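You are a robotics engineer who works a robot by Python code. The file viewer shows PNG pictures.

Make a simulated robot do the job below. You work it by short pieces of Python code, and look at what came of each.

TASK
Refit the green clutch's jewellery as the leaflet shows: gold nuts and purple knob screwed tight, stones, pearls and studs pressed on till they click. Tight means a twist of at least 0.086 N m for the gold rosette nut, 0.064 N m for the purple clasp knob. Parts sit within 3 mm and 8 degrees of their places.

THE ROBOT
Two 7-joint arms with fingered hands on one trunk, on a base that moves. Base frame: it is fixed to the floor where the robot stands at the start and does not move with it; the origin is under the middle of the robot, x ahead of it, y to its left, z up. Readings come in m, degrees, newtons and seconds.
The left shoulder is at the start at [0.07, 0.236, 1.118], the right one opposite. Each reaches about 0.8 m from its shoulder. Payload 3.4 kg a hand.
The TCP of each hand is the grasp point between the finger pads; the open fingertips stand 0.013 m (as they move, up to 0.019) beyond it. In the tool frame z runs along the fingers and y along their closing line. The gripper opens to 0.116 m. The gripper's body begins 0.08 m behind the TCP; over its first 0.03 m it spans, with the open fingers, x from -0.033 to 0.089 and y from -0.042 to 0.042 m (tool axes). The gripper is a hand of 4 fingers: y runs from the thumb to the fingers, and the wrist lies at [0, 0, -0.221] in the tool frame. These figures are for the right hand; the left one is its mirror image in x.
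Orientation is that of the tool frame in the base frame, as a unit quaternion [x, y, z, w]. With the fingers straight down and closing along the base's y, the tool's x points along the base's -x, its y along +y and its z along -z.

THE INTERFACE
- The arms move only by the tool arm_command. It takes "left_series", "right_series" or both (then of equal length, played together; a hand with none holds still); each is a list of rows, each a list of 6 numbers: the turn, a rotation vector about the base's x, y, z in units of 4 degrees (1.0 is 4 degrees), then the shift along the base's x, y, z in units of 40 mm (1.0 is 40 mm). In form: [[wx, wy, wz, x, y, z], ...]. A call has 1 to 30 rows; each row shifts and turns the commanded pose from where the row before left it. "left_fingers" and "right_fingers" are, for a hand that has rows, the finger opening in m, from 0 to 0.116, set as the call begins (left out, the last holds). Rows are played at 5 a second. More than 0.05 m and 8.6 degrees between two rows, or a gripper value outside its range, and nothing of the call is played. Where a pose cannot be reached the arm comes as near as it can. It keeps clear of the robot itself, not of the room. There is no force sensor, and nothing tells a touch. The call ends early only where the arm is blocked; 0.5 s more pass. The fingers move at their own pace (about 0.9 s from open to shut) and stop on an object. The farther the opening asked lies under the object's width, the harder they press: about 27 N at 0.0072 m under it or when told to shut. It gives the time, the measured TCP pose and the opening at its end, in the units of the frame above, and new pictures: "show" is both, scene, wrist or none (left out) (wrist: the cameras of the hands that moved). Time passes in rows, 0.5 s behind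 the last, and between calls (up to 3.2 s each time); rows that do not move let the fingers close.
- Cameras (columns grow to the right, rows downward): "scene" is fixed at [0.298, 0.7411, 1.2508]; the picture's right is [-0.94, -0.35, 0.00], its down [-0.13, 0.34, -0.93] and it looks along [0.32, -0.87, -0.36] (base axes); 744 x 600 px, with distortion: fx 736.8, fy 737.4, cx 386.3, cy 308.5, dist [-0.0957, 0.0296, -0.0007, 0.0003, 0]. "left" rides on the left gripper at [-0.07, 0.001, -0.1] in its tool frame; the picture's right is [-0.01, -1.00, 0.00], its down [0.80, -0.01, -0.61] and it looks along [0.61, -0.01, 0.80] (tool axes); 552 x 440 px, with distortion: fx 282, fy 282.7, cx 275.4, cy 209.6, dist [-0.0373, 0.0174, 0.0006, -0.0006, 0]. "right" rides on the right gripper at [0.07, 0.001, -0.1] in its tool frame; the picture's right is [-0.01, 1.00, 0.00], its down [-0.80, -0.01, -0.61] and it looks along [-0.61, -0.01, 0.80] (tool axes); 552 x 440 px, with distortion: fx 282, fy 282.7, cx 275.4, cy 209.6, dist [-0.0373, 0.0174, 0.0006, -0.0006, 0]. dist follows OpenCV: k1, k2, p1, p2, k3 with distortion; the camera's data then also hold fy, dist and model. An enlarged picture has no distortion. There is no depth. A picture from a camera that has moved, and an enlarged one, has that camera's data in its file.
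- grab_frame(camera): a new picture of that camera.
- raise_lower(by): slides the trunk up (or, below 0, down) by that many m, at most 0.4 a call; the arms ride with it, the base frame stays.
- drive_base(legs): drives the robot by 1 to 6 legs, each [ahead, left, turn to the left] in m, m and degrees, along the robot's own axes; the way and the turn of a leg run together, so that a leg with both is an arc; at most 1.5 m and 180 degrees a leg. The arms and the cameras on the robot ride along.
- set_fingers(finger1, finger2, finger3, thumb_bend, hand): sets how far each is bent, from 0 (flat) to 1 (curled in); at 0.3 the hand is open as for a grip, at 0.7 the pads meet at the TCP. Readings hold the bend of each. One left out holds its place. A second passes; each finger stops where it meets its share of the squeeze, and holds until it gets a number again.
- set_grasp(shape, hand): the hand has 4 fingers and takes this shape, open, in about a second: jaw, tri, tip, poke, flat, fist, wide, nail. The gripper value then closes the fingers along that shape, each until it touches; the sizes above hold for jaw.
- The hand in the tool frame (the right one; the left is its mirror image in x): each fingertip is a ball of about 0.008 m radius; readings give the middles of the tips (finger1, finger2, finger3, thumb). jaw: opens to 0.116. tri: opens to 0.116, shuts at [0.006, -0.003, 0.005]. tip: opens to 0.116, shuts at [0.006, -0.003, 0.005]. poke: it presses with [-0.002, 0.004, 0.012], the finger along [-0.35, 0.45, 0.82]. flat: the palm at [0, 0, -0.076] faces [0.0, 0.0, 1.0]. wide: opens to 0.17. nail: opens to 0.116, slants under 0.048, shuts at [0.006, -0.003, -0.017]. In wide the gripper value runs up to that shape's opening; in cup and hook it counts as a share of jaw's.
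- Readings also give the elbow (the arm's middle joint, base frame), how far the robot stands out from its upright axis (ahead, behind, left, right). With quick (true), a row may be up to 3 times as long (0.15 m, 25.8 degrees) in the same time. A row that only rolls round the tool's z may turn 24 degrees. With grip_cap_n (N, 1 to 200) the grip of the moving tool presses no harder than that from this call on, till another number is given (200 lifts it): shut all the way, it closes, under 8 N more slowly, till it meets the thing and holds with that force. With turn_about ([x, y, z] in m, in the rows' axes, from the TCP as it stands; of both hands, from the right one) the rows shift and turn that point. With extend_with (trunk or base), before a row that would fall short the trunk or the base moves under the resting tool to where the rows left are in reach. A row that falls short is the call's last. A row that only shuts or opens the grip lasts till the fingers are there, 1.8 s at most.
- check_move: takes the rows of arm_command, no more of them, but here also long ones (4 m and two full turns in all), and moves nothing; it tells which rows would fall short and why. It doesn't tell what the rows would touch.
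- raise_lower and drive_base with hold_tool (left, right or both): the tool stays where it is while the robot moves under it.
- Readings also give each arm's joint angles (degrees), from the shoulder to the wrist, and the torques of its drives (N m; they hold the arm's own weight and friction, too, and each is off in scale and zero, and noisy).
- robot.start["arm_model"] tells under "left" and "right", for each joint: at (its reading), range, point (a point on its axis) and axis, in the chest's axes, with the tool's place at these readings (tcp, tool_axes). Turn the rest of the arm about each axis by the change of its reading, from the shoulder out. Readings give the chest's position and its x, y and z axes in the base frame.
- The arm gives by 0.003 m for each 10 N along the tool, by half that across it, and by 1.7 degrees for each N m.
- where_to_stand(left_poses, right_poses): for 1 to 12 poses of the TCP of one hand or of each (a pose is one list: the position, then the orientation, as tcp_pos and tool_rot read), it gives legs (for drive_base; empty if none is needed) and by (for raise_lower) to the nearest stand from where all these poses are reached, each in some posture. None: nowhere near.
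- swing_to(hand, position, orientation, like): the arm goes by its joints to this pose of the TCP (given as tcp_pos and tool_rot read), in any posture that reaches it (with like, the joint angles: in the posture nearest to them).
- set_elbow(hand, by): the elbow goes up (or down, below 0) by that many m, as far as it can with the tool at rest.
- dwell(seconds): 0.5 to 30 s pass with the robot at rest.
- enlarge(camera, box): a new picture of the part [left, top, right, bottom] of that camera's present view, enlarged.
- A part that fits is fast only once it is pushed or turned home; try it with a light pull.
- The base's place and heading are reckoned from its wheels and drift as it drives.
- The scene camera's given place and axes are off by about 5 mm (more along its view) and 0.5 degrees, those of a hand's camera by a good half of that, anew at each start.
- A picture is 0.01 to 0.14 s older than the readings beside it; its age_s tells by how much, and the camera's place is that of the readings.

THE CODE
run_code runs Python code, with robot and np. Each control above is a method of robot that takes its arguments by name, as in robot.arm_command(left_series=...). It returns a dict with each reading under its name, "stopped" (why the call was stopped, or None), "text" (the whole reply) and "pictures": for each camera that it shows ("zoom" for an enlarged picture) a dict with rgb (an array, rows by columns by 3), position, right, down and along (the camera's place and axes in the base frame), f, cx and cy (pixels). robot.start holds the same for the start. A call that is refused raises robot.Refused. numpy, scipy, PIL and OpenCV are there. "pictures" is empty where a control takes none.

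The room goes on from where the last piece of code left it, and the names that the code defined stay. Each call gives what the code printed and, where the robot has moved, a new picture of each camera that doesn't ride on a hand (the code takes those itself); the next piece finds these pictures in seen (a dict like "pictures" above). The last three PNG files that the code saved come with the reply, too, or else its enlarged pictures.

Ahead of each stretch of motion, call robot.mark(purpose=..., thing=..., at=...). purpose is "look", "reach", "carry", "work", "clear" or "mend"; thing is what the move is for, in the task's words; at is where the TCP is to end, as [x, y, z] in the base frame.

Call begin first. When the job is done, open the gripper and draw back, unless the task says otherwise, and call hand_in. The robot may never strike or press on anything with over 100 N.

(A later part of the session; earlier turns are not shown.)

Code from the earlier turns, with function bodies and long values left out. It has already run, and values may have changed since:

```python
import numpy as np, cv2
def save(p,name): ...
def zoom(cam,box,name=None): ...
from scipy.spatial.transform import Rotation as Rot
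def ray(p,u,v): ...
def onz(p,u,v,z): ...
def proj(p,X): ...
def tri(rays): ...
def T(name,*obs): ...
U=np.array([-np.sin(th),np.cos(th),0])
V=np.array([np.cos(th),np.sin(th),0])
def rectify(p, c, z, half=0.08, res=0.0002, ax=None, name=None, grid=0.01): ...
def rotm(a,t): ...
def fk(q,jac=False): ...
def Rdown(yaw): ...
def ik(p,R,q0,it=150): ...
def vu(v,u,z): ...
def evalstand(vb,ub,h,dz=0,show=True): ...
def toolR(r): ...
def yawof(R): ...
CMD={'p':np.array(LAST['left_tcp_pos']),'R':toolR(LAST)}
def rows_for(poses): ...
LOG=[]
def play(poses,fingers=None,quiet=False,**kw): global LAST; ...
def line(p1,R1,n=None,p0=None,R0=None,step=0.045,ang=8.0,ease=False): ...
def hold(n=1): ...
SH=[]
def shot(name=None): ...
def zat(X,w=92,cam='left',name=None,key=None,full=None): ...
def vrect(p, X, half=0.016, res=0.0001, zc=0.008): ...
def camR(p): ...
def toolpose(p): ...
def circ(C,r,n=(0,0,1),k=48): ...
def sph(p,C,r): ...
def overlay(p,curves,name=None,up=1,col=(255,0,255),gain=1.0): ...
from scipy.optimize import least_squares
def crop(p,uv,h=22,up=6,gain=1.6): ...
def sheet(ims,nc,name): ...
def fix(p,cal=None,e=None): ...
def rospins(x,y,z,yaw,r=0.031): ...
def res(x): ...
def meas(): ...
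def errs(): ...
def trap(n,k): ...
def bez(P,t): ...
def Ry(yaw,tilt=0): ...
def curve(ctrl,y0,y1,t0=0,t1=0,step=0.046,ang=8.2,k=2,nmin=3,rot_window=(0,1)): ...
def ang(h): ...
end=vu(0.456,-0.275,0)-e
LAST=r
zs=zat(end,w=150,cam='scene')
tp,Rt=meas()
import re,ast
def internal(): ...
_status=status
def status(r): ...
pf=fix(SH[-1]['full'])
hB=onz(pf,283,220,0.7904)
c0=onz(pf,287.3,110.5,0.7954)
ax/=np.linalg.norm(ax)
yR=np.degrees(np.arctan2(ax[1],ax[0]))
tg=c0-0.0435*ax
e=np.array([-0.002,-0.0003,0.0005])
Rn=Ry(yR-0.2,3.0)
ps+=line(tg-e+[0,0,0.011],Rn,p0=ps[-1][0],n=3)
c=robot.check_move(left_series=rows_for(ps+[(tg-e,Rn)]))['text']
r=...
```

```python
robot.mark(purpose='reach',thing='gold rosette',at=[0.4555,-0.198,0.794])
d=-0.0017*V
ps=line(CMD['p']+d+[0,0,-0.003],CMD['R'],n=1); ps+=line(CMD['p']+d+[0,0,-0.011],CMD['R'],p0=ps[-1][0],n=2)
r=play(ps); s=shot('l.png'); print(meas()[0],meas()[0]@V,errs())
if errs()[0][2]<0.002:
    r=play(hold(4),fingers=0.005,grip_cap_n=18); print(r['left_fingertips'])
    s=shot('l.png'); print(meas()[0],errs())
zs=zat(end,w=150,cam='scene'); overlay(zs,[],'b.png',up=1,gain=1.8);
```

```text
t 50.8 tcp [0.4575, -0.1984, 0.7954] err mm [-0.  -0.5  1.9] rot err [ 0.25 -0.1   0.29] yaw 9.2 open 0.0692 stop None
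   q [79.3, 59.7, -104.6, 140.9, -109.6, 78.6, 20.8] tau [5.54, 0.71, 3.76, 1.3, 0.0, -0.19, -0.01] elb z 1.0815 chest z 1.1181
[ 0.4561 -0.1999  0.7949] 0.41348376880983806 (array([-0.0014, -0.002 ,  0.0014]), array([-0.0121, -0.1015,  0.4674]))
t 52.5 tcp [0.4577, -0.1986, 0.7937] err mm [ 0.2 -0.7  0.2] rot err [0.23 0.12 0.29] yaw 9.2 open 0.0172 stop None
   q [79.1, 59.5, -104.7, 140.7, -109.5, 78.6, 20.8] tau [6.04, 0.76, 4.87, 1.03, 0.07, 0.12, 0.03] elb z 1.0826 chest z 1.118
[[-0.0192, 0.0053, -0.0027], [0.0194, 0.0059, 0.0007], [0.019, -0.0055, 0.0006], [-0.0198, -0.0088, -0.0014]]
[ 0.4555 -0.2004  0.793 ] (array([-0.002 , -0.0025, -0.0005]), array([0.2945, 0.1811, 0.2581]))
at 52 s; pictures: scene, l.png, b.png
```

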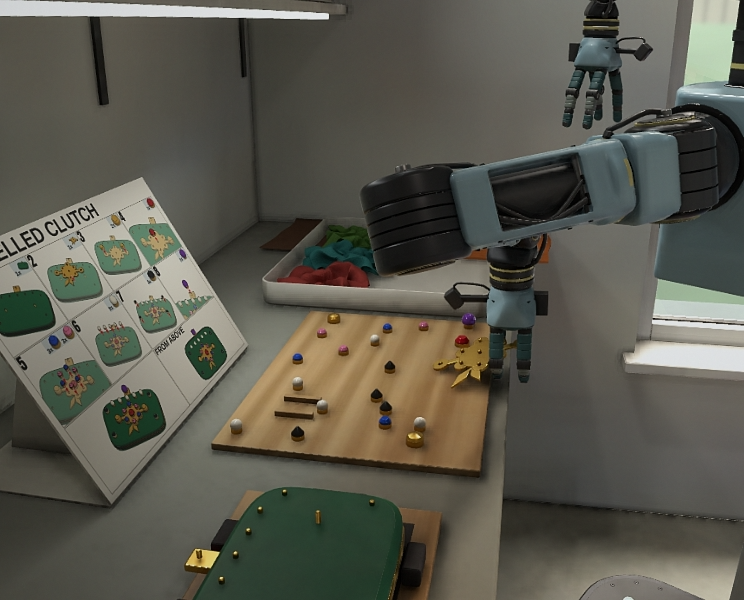

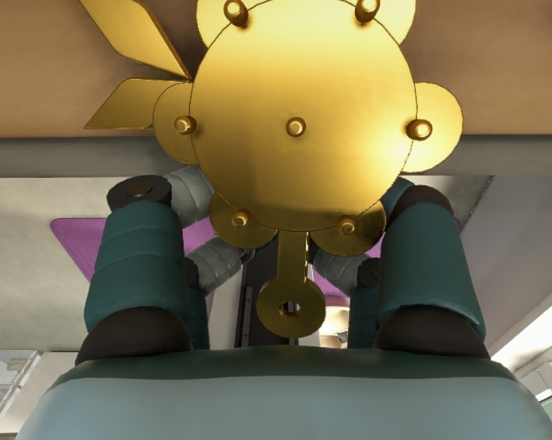

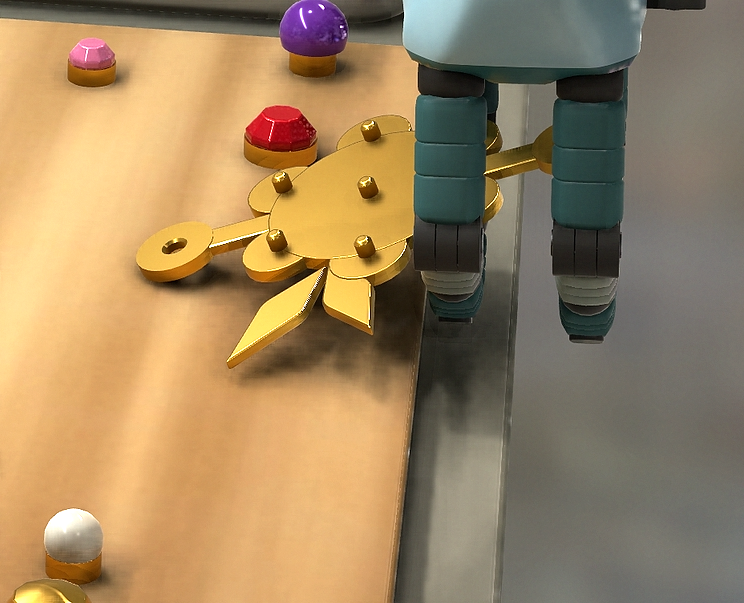

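```python
robot.mark(purpose='mend',thing='gold rosette',at=[0.4555,-0.2,0.794])
for o in (0.025,0.045,0.07):
    r=play(hold(1),fingers=o,quiet=True); print(r['left_opening'],r['left_fingertips'])
    zs=zat(end,w=150,cam='scene'); overlay(zs,[],f'o{int(o*1000)}.png',up=1,gain=1.8)
s=shot('l.png'); print(meas()[0],errs())
```

```text
0.0227 [[-0.0193, 0.0077, -0.0025], [0.0187, 0.009, 0.0011], [0.0191, -0.0072, 0.0008], [-0.0186, -0.0101, -0.0012]]
0.0485 [[-0.019, 0.0315, 0.004], [0.0192, 0.0303, 0.0051], [0.02, -0.0298, 0.0048], [-0.0186, -0.033, 0.0047]]
0.0378 [[-0.0183, 0.0257, 0.0035], [0.0187, 0.0227, 0.0042], [0.0193, -0.0218, 0.0037], [-0.0189, -0.029, 0.0034]]
[ 0.4554 -0.1978  0.7948] (array([-0.0021,  0.0001,  0.0013]), array([0.0525, 0.1093, 0.3574]))
at 57 s; pictures: scene, o45.png, o70.png, l.png
```

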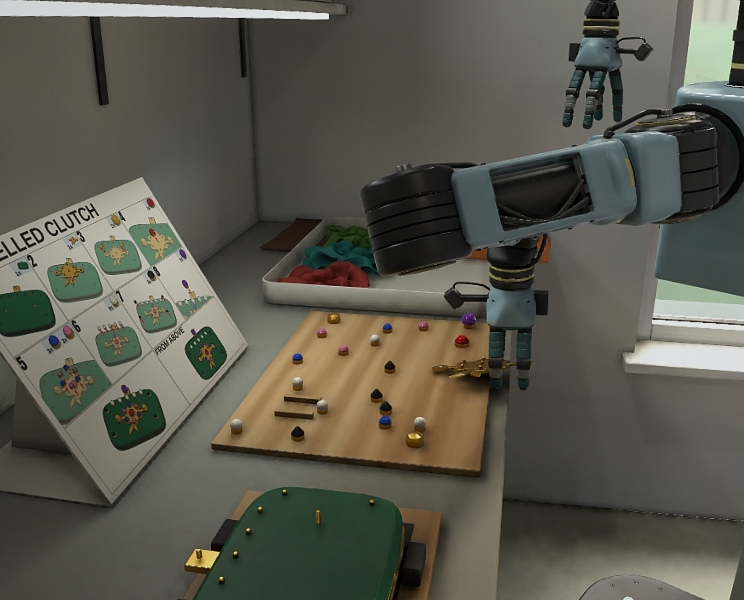

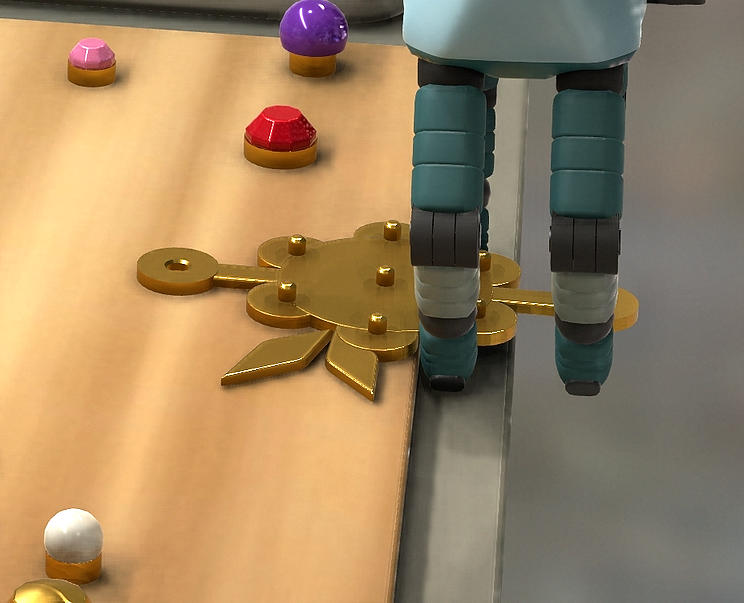

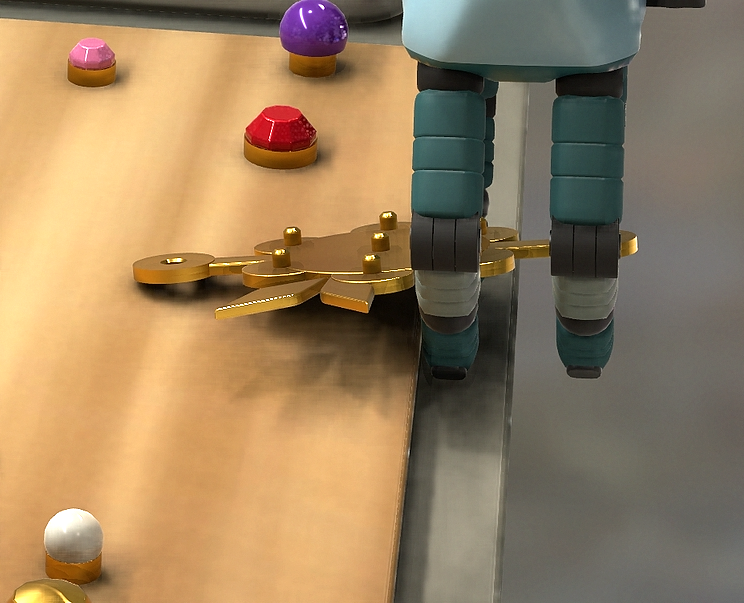

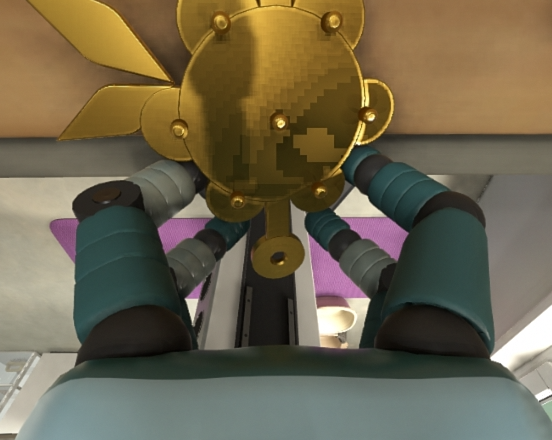

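```python
for c_,l_ in LOG[-4:]:
    t=l_['text']; print([ln for ln in t.split('\n') if not ln.startswith(('right','chest','trunk','robot','stands','left_joint','left_elbow'))])
s=shot('l.png'); zs=zat(end,w=150,cam='scene'); overlay(zs,[],'b.png',up=1,gain=1.8)
print(robot.check_move(left_series=[[0,0,0,0,0,0]])['text'])
```

```text
['time: 52.5', 'left_tcp_pos: [0.4577, -0.1986, 0.7937]', 'left_tool_rot: [-0.08, 0.996, 0.0, -0.027]', 'left_opening: 0.0172', 'left_shape: jaw', 'left_bend: [0.73, 0.72, 0.72, 0.65]', 'left_fingertips: [[-0.0192, 0.0053, -0.0027], [0.0194, 0.0059, 0.0007], [0.019, -0.0055, 0.0006], [-0.0198, -0.0088, -0.0014]]', "left joints allow a turn about the tool's z of: [190.0, -150.0]"]
['time: 53.4', 'left_tcp_pos: [0.4577, -0.1986, 0.7937]', 'left_tool_rot: [-0.08, 0.996, 0.0, -0.027]', 'left_opening: 0.0227', 'left_shape: jaw', 'left_bend: [0.71, 0.7, 0.71, 0.63]', 'left_fingertips: [[-0.0193, 0.0077, -0.0025], [0.0187, 0.009, 0.0011], [0.0191, -0.0072, 0.0008], [-0.0186, -0.0101, -0.0012]]', "left joints allow a turn about the tool's z of: [190.0, -150.0]"]
['time: 54.7', 'left_tcp_pos: [0.4579, -0.1985, 0.7946]', 'left_tool_rot: [-0.08, 0.996, 0.0, -0.025]', 'left_opening: 0.0485', 'left_shape: jaw', 'left_bend: [0.54, 0.55, 0.55, 0.52]', 'left_fingertips: [[-0.019, 0.0315, 0.004], [0.0192, 0.0303, 0.0051], [0.02, -0.0298, 0.0048], [-0.0186, -0.033, 0.0047]]', "left joints allow a turn about the tool's z of: [190.0, -150.0]"]
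['time: 56.7', 'left_tcp_pos: [0.4575, -0.197, 0.7935]', 'left_tool_rot: [-0.08, 0.996, -0.001, -0.025]', 'left_opening: 0.0378', 'left_shape: jaw', 'left_bend: [0.58, 0.6, 0.6, 0.55]', 'left_fingertips: [[-0.0183, 0.0257, 0.0035], [0.0187, 0.0227, 0.0042], [0.0193, -0.0218, 0.0037], [-0.0189, -0.029, 0.0034]]', "left joints allow a turn about the tool's z of: [190.0, -150.0]"]
every row is in reach
left fingertips at the last pose, as now bent (base frame): [[0.472, -0.169, 0.789], [0.435, -0.178, 0.791], [0.442, -0.223, 0.791], [0.48, -0.223, 0.789]]
at 57 s; pictures: scene, l.png, b.png
```

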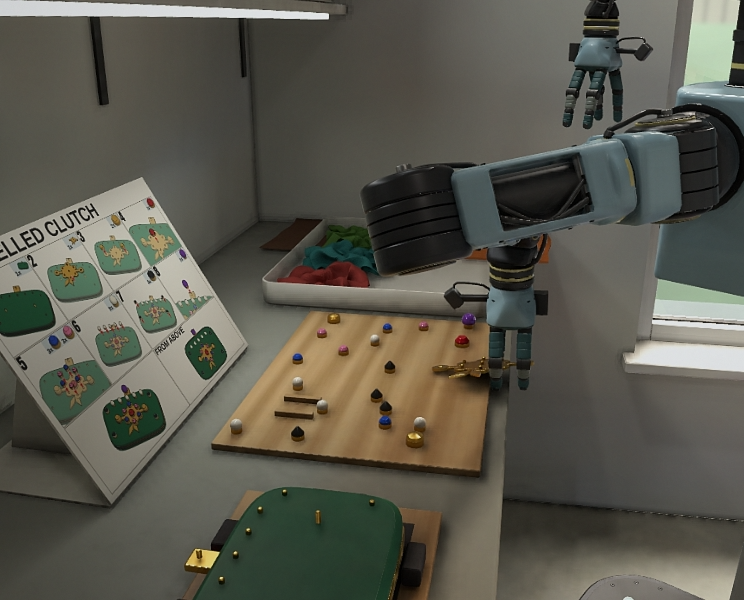

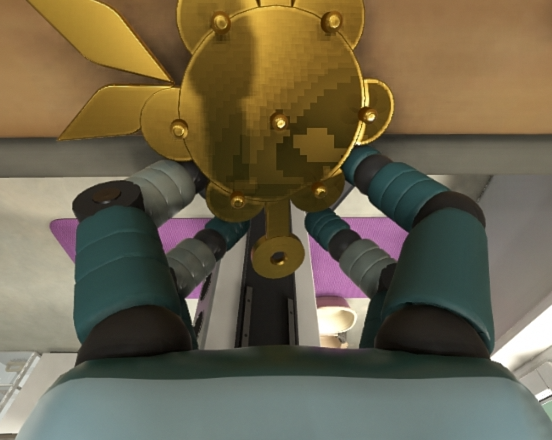

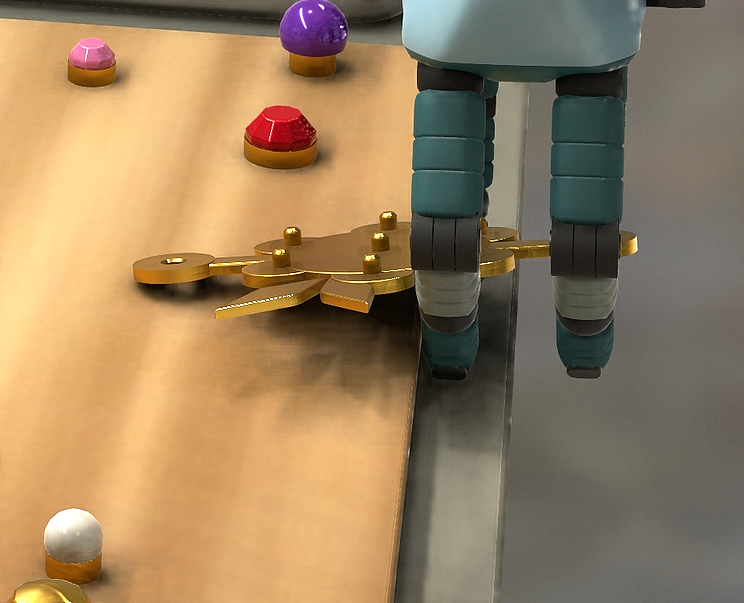

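```python
r=play(hold(1),fingers=0.095); print(r['left_opening'],r['left_fingertips'])
s=shot('l.png'); print(meas()[0],errs()); zs=zat(end,w=150,cam='scene'); overlay(zs,[],'b.png',up=1,gain=1.8);
```

```text
t 58.2 tcp [0.4581, -0.1977, 0.7936] err mm [0.6 0.2 0.1] rot err [0.24 0.01 0.29] yaw 9.2 open 0.096 stop None
   q [79.2, 59.7, -104.7, 140.8, -109.5, 78.5, 20.6] tau [6.04, 0.54, 4.44, 1.56, -0.04, 0.12, 0.0] elb z 1.0846 chest z 1.118
0.096 [[-0.0195, 0.0582, 0.0051], [0.0189, 0.055, 0.0057], [0.0188, -0.0558, 0.0051], [-0.0195, -0.0563, 0.005]]
[ 0.4563 -0.1985  0.7935] (array([-0.0012, -0.0006,  0.    ]), array([0.1982, 0.142 , 0.3138]))
at 58 s; pictures: scene, l.png, b.png
```

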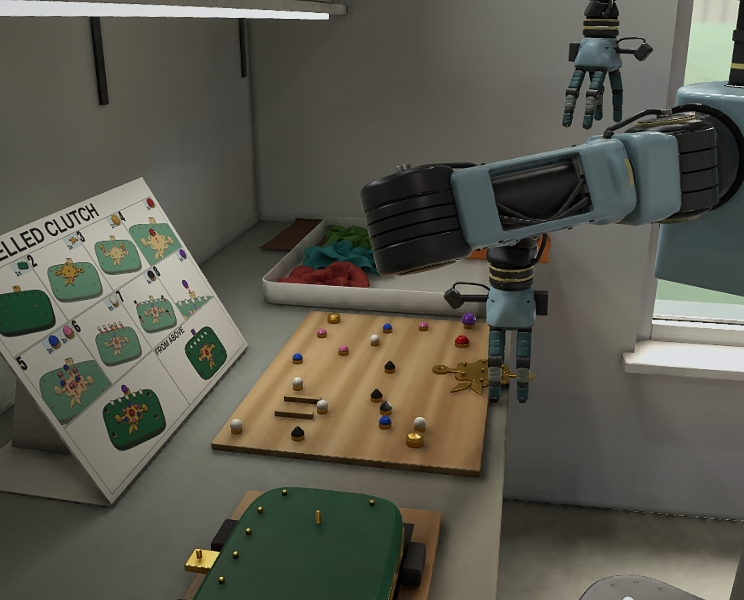

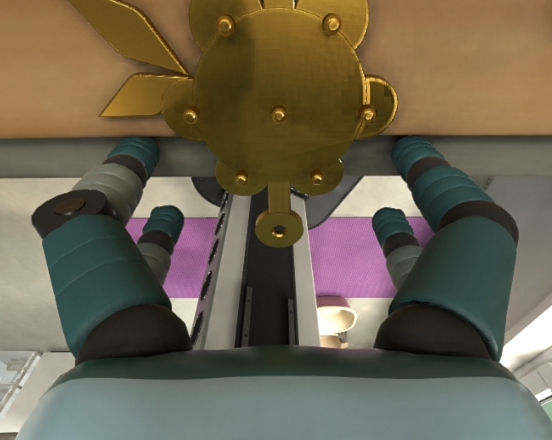

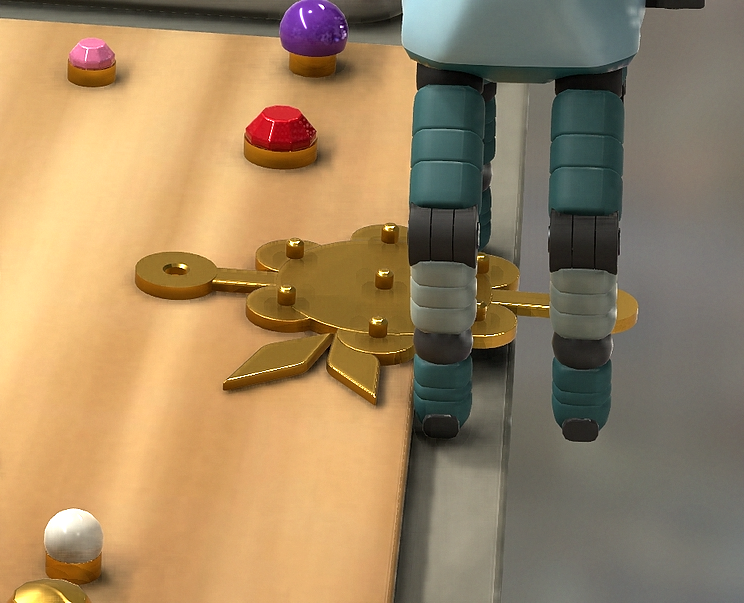

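```python
pf=fix(SH[-1]['full'])
hB=onz(pf,279,231,0.7904); c0=onz(pf,279.3,115.5,0.7954); ax=(c0-hB)*[1,1,0]; print(c0,c0@V,hB,np.linalg.norm(ax)); ax/=np.linalg.norm(ax); yR=np.degrees(np.arctan2(ax[1],ax[0])); print(yR)
tg=c0-0.0405*ax; tg[2]=0.798; print(tg,meas()[0])
robot.mark(purpose='reach',thing='gold rosette',at=[float(x) for x in tg])
d=tg-meas()[0]
r=play(line(CMD['p']+d,Ry(yR-0.3,3.0),n=3),fingers=0.058); print(r['left_fingertips'])
s=shot('l.png'); print(meas()[0],errs()); zs=zat(end,w=124,cam='scene'); overlay(zs,[],'b.png',up=1,gain=1.8);
```

```text
[ 0.4949 -0.1914  0.7954] 0.45315685761142 [ 0.4349 -0.2024  0.7904] 0.06094394718126052
10.415484774657134
[ 0.455  -0.1987  0.798 ] [ 0.4563 -0.1985  0.7935]
t 59.4 tcp [0.4566, -0.198, 0.7979] err mm [ 0.4  0.2 -0.1] rot err [0.15 0.12 0.33] yaw 10.5 open 0.0514 stop None
   q [79.5, 59.7, -104.1, 141.2, -108.7, 79.0, 21.9] tau [6.36, 0.19, 4.64, 1.58, 0.1, 0.14, 0.08] elb z 1.0831 chest z 1.118
[[-0.0185, 0.0328, 0.0037], [0.0191, 0.0326, 0.0054], [0.019, -0.0325, 0.0039], [-0.0196, -0.0341, 0.0054]]
[ 0.4556 -0.1992  0.798 ] (array([-0.0006, -0.001 ,  0.0001]), array([0.1948, 0.2038, 0.3397]))
at 59 s; pictures: scene, l.png, b.png
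```

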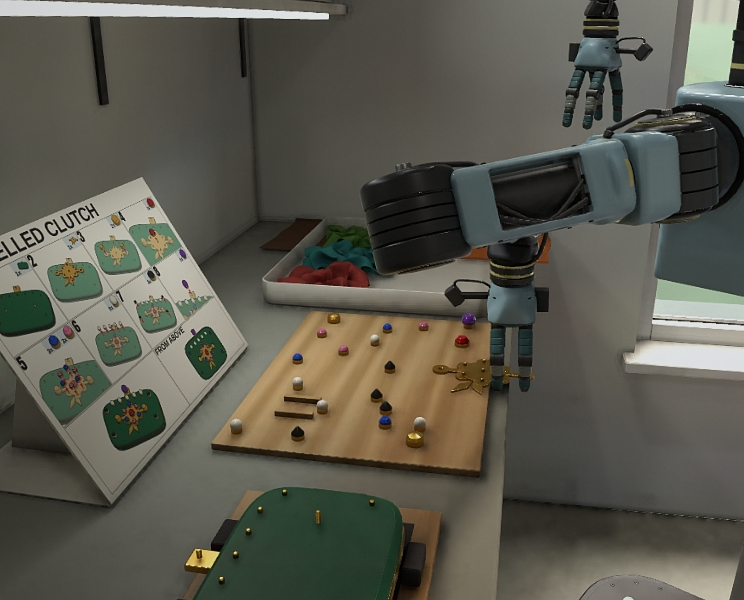

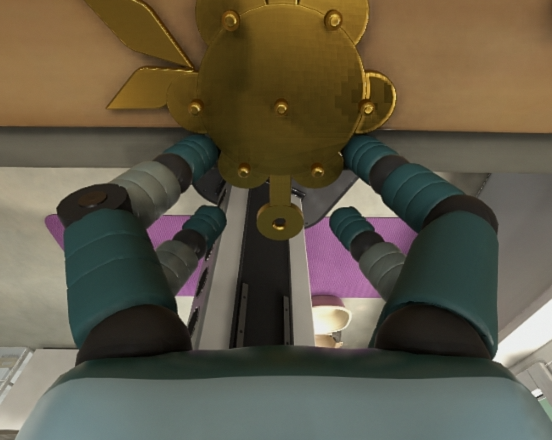

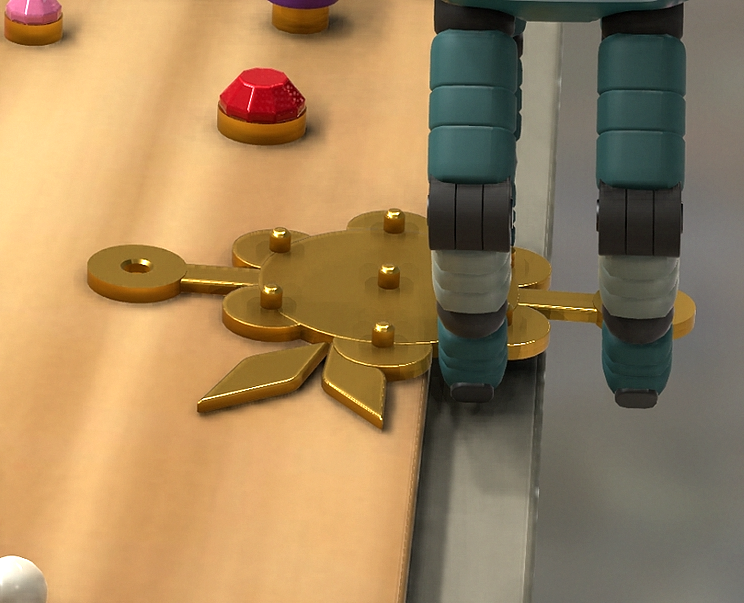

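```python
r=play(hold(1),fingers=0.0,grip_cap_n=7); print(r['left_fingertips'])
s=shot('l.png'); print(meas()[0],errs()); zs=zat(end,w=124,cam='scene'); overlay(zs,[],'b.png',up=1,gain=1.8);
```

```text
t 60.5 tcp [0.4561, -0.1978, 0.7976] err mm [-0.1  0.4 -0.4] rot err [0.15 0.12 0.21] yaw 10.3 open 0.0447 stop None
   q [79.4, 59.7, -104.1, 141.3, -108.8, 79.0, 22.0] tau [6.01, 0.47, 4.43, 1.56, 0.11, 0.09, 0.11] elb z 1.0848 chest z 1.118
[[-0.0178, 0.0342, 0.0038], [0.0197, 0.0246, 0.0048], [0.0193, -0.0244, 0.0044], [-0.0184, -0.0345, 0.0055]]
[ 0.4552 -0.1989  0.7977] (array([-0.0011, -0.0007, -0.0003]), array([0.1911, 0.1978, 0.317 ]))
at 61 s; pictures: scene, l.png, b.png
```

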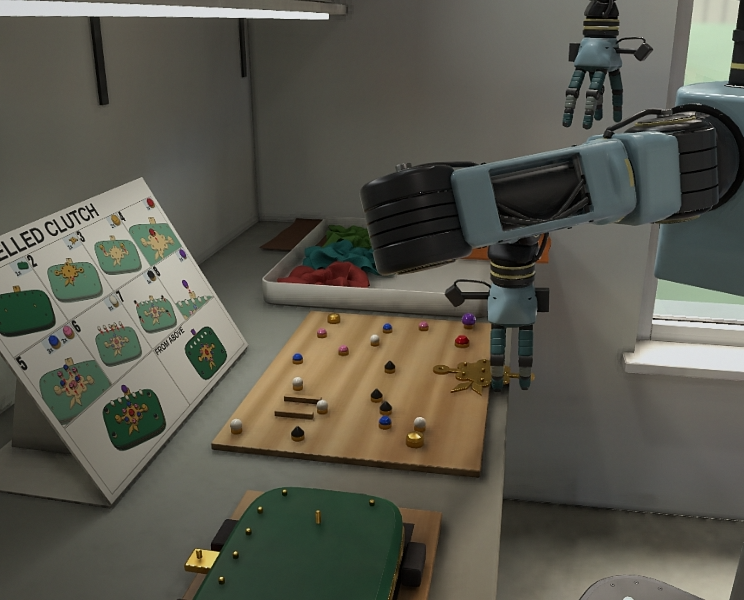

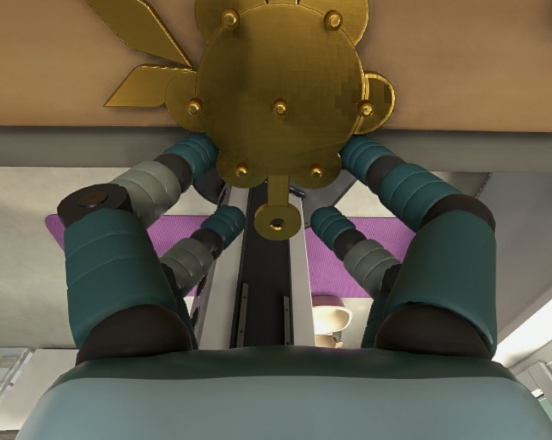

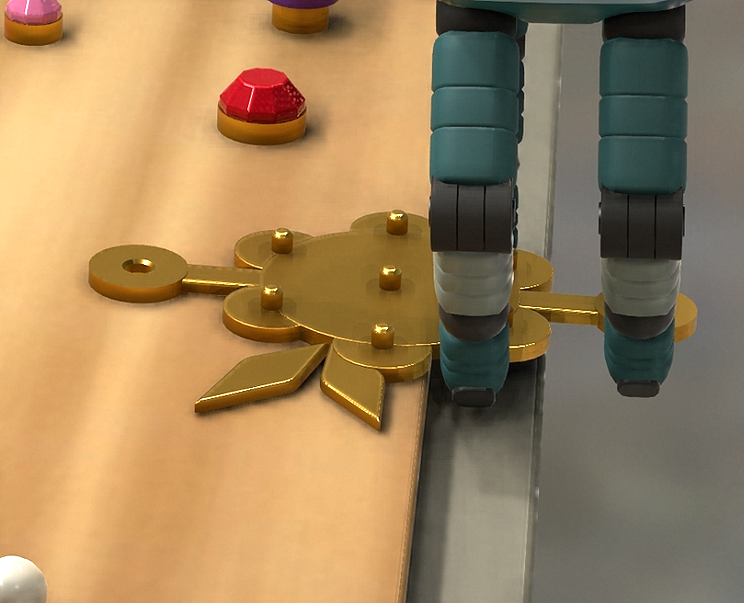

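```python
print(LAST['left_bend'])
r=robot.set_fingers(finger2=0.66,finger3=0.66,hand='left'); LAST=r; status(r); print(r['left_fingertips'],r['left_bend'])
s=shot('l.png'); print(meas()[0],errs()); zs=zat(end,w=124,cam='scene'); overlay(zs,[],'b.png',up=1,gain=1.8);
```

```text
[0.52, 0.59, 0.59, 0.52]
t 62.0 tcp [0.4562, -0.1978, 0.7977] err mm [-0.   0.4 -0.3] rot err [0.15 0.12 0.21] yaw 10.3 open 0.0523 stop None
   q [79.5, 59.8, -104.1, 141.3, -108.8, 79.0, 22.0] tau [5.72, 0.32, 4.4, 0.89, 0.04, 0.12, 0.07] elb z 1.0848 chest z 1.118
[[-0.0178, 0.0342, 0.0038], [0.0193, 0.0171, 0.0061], [0.0194, -0.0199, 0.0061], [-0.0184, -0.0345, 0.0055]] [0.52, 0.63, 0.62, 0.52]
[ 0.4551 -0.199   0.7977] (array([-0.0011, -0.0008, -0.0002]), array([0.1752, 0.2004, 0.3118]))
at 62 s; pictures: scene, l.png, b.png
```

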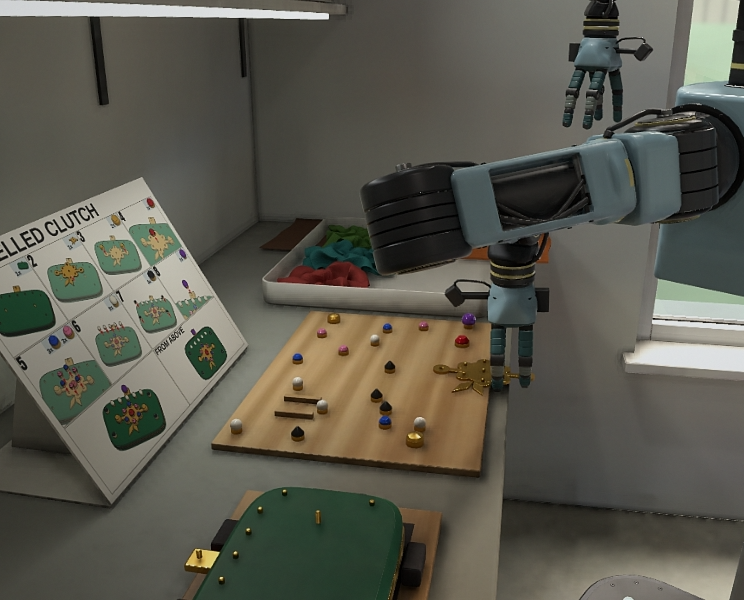

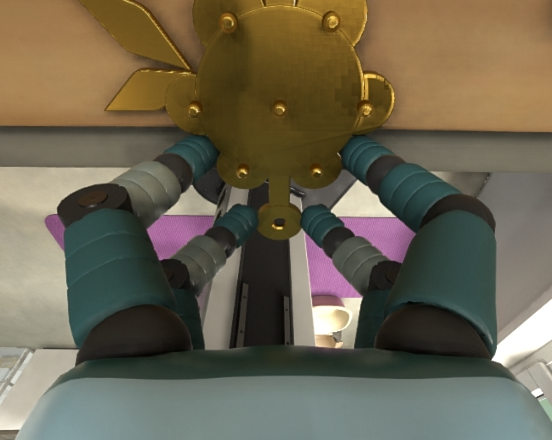

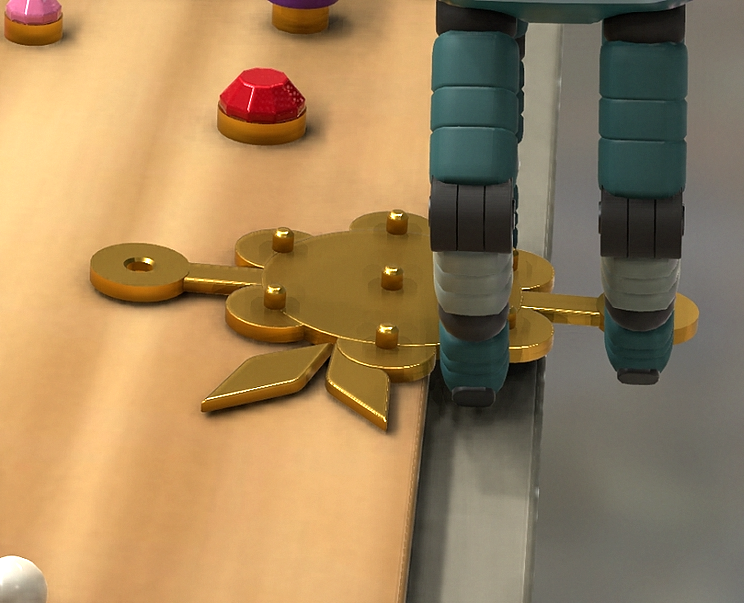

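```python
robot.mark(purpose='carry',thing='gold rosette',at=[0.543,0.26,0.85])
def rosfeat():
    pf=SH[-1]['full']; return [zoom('left',[230,75,322,149]),zoom('left',[235,185,327,259])]
F0=rosfeat()
def shift(a,b):
    A=cv2.cvtColor(np.asarray(a['rgb']).astype('uint8'),cv2.COLOR_RGB2GRAY).astype('float32');B=cv2.cvtColor(np.asarray(b['rgb']).astype('uint8'),cv2.COLOR_RGB2GRAY).astype('float32')
    return A,B
p0=CMD['p'].copy()
ps=[(p0+[0,0,0.003],CMD['R']),(p0+[0,0,0.008],CMD['R']),(p0+0.003*V+[0,0,0.013],CMD['R']),(p0+0.012*V+[0,0,0.017],CMD['R']),(p0+0.024*V+[0,0,0.018],CMD['R']),(p0+0.032*V+[0,0,0.018],CMD['R'])]
r=play(ps); print(r['left_fingertips'])
s=shot('l.png'); F1=rosfeat(); sheet([np.asarray(f['rgb']).astype('uint8') for f in F0+F1],2,'a.png'); zs=zat(end,w=150,cam='scene'); overlay(zs,[],'b.png',up=1,gain=1.8);
```

```text
t 63.8 tcp [0.4891, -0.1921, 0.8169] err mm [1.4 0.4 0.9] rot err [0.15 0.12 0.21] yaw 10.3 open 0.0526 stop None
   q [82.2, 62.6, -100.7, 138.2, -102.7, 80.5, 15.0] tau [5.59, 0.18, 5.03, 0.76, 0.01, -0.01, 0.08] elb z 1.0916 chest z 1.118
[[-0.0178, 0.0342, 0.0038], [0.0193, 0.0171, 0.0061], [0.0194, -0.0199, 0.0061], [-0.0184, -0.0345, 0.0055]]
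at 64 s; pictures: scene, l.png, a.png, b.png
```

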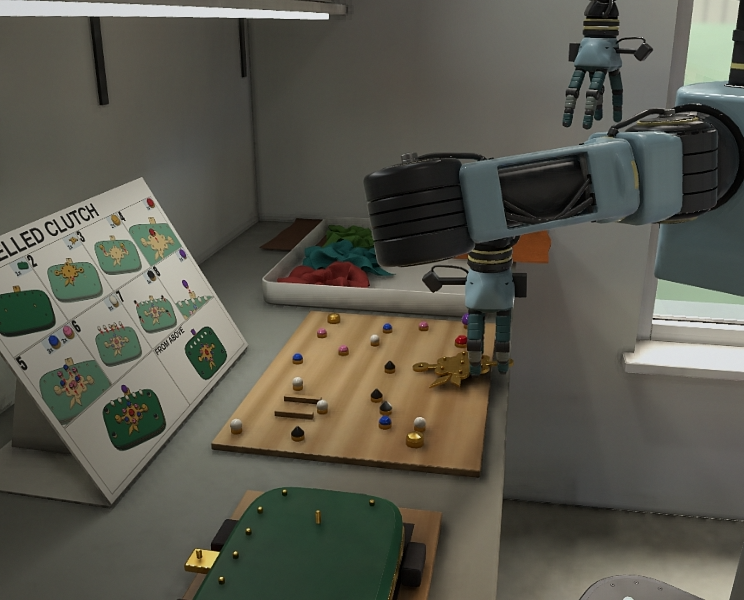

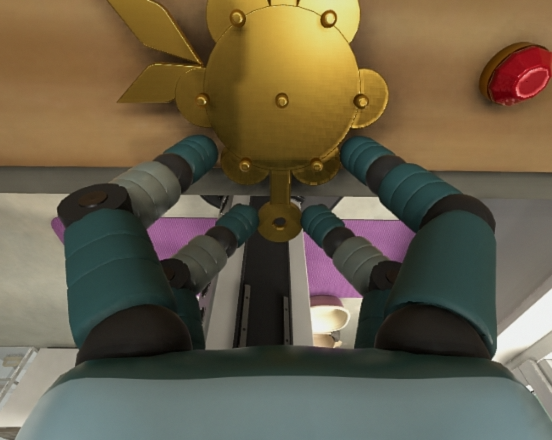

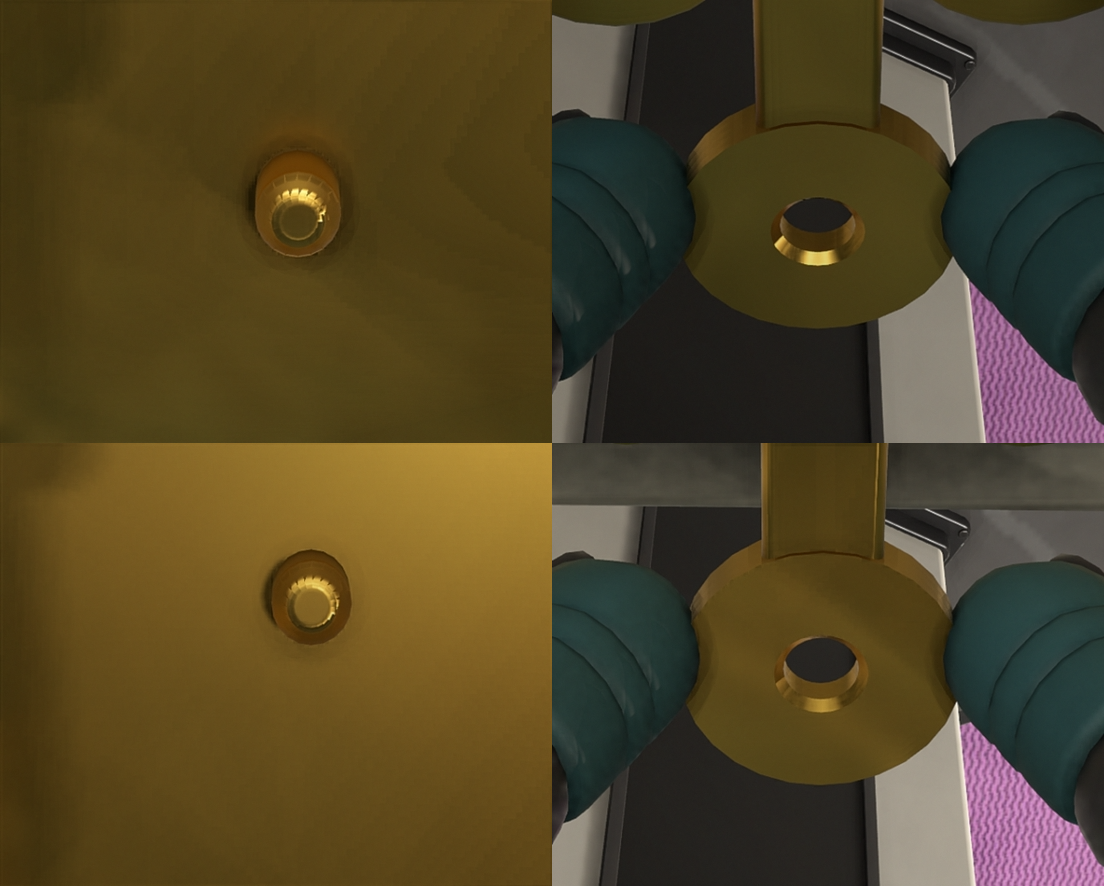

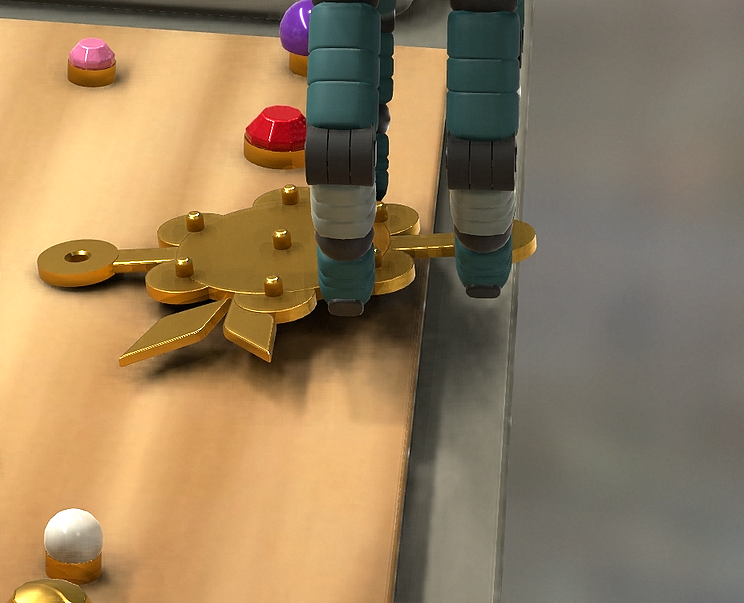

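```python
zA=zoom('left',[180,0,390,168],'a.png'); zB=zoom('left',[205,130,355,250],'b.png')
```

```text
at 64 s; pictures: a.png, b.png
```

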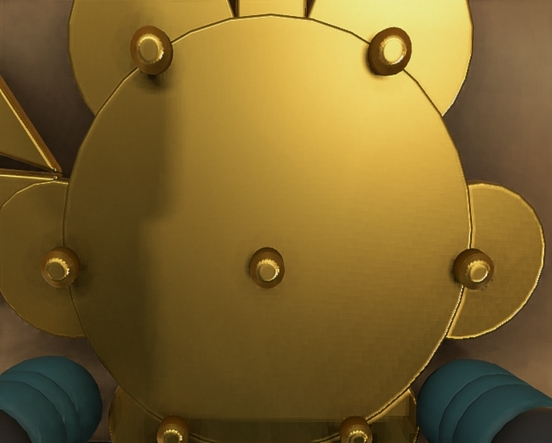

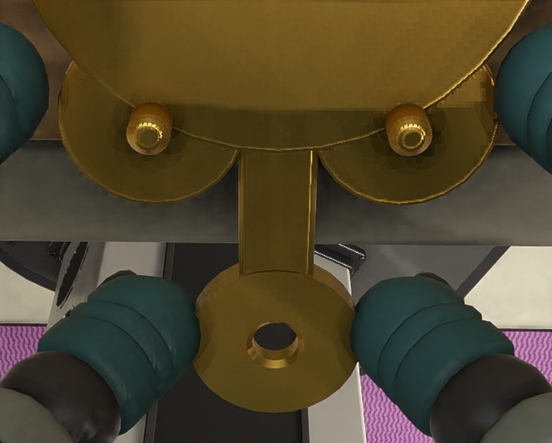

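```python
# rosette frame: x = toward the leafy-side ear (l), y = toward the leaves (a), z up, origin at centre of plate's top
rr=0.0311; s3=np.sqrt(3)/2
RP={'c':(0,0,.005),'leaf':(0,rr,.005),'top':(0,-rr,.005),'l+a+':(rr*s3,rr/2,.005),'l+a-':(rr*s3,-rr/2,.005),'l-a+':(-rr*s3,rr/2,.005),'l-a-':(-rr*s3,-rr/2,.005),'h+':(0.0602,0,0),'h-':(-0.0602,0,0)}
def pnp(obs,x0):
    def f(x):
        R=Rot.from_rotvec(x[3:]).as_matrix(); return np.concatenate([(proj(fix(p),x[:3]+R@np.array(RP[k]))-uv)*600/p['f'] for p,k,uv in obs])
    s=least_squares(f,x0,x_scale=[1e-3]*3+[1e-2]*3); print('res px',np.round(s.fun,1)); return s.x[:3],Rot.from_rotvec(s.x[3:]).as_matrix()
ob=[(zA,'c',(268,272)),(zA,'leaf',(58,270)),(zA,'top',(478,272)),(zA,'l+a+',(149,47)),(zA,'l+a-',(393,49)),(zB,'l-a+',(149,137)),(zB,'l-a-',(412,139)),(zB,'h-',(275,346))]
c_,R_=pnp(ob,np.r_[0.525,-0.185,0.80,0,0,0.18]); print(c_,Rot.from_matrix(R_).as_euler('ZYX',degrees=True))
tp,Rt=meas()
for f in LAST['left_fingertips']: print(R_.T@(tp+Rt@np.array(f)-c_))
print('far ear rim bottom z',(c_+R_@[0.072,0,-0.004])[2])
```

```text
res px [-0.2 -1.1 -1.1 -0.3  0.8 -0.2  0.5  1.1  0.2  0.4 -0.8  0.2  0.1 -0.2  0.5 -0.2]
[ 0.5237 -0.1867  0.8009] [10.9811  8.3014  0.1169]
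[-0.0222  0.0348  0.0081]
[-0.0591  0.0181  0.0025]
[-0.0596 -0.0189  0.0024]
[-0.0222 -0.0339  0.0063]
far ear rim bottom z 0.7865598435786345
at 64 s; pictures: none, as the robot has not moved
```

```python
robot.mark(purpose='mend',thing='gold rosette',at=[0.488,-0.192,0.813])
def about(pt_tool,R1,n,shift=(0,0,0)):
    pt=np.array(pt_tool,float); P=CMD['p']+CMD['R']@pt; w=Rot.from_matrix(R1@CMD['R'].T).as_rotvec(); out=[]
    for t in np.arange(1,n+1)/n:
        R=Rot.from_rotvec(w*t).as_matrix()@CMD['R']; out.append((P+np.array(shift)*t-R@pt,R))
    return out
yH=yR-0.3
r=play(about([0.0193,0,0.007],Ry(yH,11.6),3),grip_cap_n=14)
r=robot.set_fingers(finger1=0.56,thumb_bend=0.56,finger2=0.66,finger3=0.66,hand='left'); LAST=r; status(r); print(r['left_fingertips'],r['left_bend'])
s=shot('l.png'); zs=zat(end,w=150,cam='scene'); overlay(zs,[],'b.png',up=1,gain=1.8);
```

```text
t 64.9 tcp [0.4902, -0.1932, 0.8137] err mm [ 1.8 -0.8  0.7] rot err [0.01 0.04 0.26] yaw 10.4 open 0.0524 stop None
   q [81.0, 63.4, -99.1, 131.9, -92.9, 78.5, 6.3] tau [6.16, 0.39, 4.87, 0.58, 0.17, 0.07, -0.03] elb z 1.0919 chest z 1.118
t 65.8 tcp [0.4901, -0.1933, 0.8138] err mm [ 1.7 -0.9  0.8] rot err [0.01 0.04 0.26] yaw 10.4 open 0.0424 stop None
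   q [81.0, 63.4, -99.1, 131.9, -93.0, 78.5, 6.3] tau [6.94, 0.25, 5.04, 1.01, 0.14, 0.13, 0.0] elb z 1.0919 chest z 1.118
[[-0.0197, 0.0281, 0.0057], [0.0193, 0.0145, 0.0048], [0.0187, -0.0141, 0.0051], [-0.0183, -0.0289, 0.0046]] [0.56, 0.66, 0.66, 0.56]
at 66 s; pictures: scene, l.png, b.png
```

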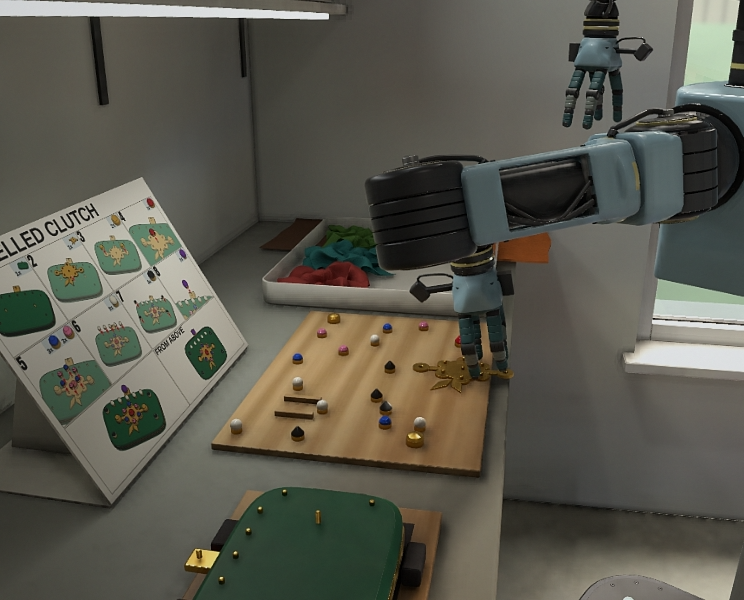

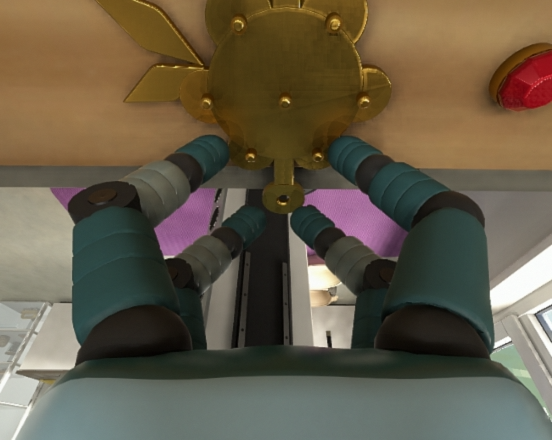

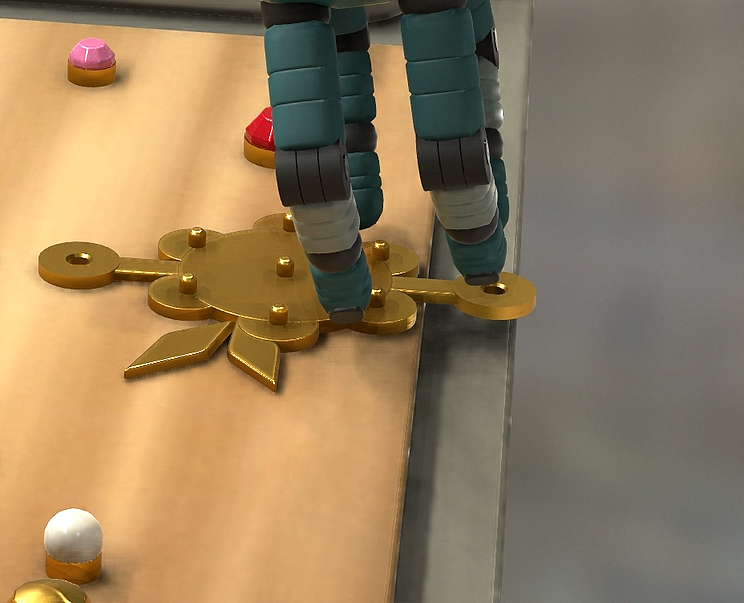

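```python
print(LOG[-1][1]['left_fingertips'],LOG[-1][1]['left_bend'])
pf=fix(SH[-1]['full'])
hB=onz(pf,283,198,0.7904); c0=onz(pf,285.5,103,0.7954); ax=(c0-hB)*[1,1,0]; print(c0,c0@V,c0@U,hB,hB@V,np.linalg.norm(ax)); ax/=np.linalg.norm(ax); yR=np.degrees(np.arctan2(ax[1],ax[0])); print(yR)
```

```text
[[-0.0178, 0.0342, 0.0038], [0.0184, 0.0089, 0.003], [0.0187, -0.0158, 0.0051], [-0.0184, -0.0345, 0.0055]] [0.52, 0.7, 0.64, 0.52]
[ 0.5231 -0.1894  0.7954] 0.4813186196325165 -0.27909304727430007 [ 0.4651 -0.201   0.7904] 0.4221378707589432 0.05919076393551257
11.25400725728478
at 66 s; pictures: none, as the robot has not moved
```

```python
PIN=np.array([-0.019,0,0.005])   # middle of the camera-side pinch in the tool frame
ear=c0-0.0602*ax; ear[2]=0.7902; yH=yR-0.3; Rn=Ry(yH,15.0)
e=np.array([-0.001,-0.0008,0.0005])
t1=ear-Rn@PIN-e
robot.mark(purpose='mend',thing='gold rosette',at=[float(x) for x in t1])
p0=CMD['p'].copy()
ps=curve([p0,np.r_[t1[:2],p0[2]+0.008],np.r_[t1[:2],p0[2]],t1],yH,yH,11.6,15.0,k=1,nmin=6)
drag=-0.0295*V
c=robot.check_move(left_series=rows_for(ps+[(t1+drag,Rn)]))['text']; print(c)
if c.startswith('every'):
    r=play(ps,fingers=0.04,grip_cap_n=6); print(r['left_fingertips'])
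    s=shot('l.png'); tp,Rt=meas(); print(tp+Rt@PIN,ear,errs()); zs=zat(ear,w=150,cam='scene'); overlay(zs,[],'b.png',up=1,gain=1.8)
```

```text
every row is in reach
left fingertips at the last pose, as now bent (base frame): [[0.43, -0.177, 0.79], [0.397, -0.199, 0.8], [0.403, -0.226, 0.8], [0.441, -0.234, 0.79]]
t 67.5 tcp [0.4474, -0.2033, 0.799] err mm [-0.9  0.3 -0.4] rot err [ 0.21 -0.09  0.25] yaw 11.3 open 0.0399 stop None
   q [78.3, 61.2, -101.8, 135.1, -95.1, 75.2, 12.3] tau [5.97, 1.1, 4.73, 0.76, 0.21, -0.04, 0.09] elb z 1.0838 chest z 1.1206
[[-0.0197, 0.0281, 0.0057], [0.0185, 0.0277, 0.0061], [0.0192, -0.028, 0.0049], [-0.0193, -0.0281, 0.0047]]
[ 0.4634 -0.2     0.7898] [ 0.4641 -0.2012  0.7902] (array([-0.0017,  0.0003,  0.0001]), array([ 0.1954, -0.0057,  0.1442]))
at 67 s; pictures: scene, l.png, b.png
```

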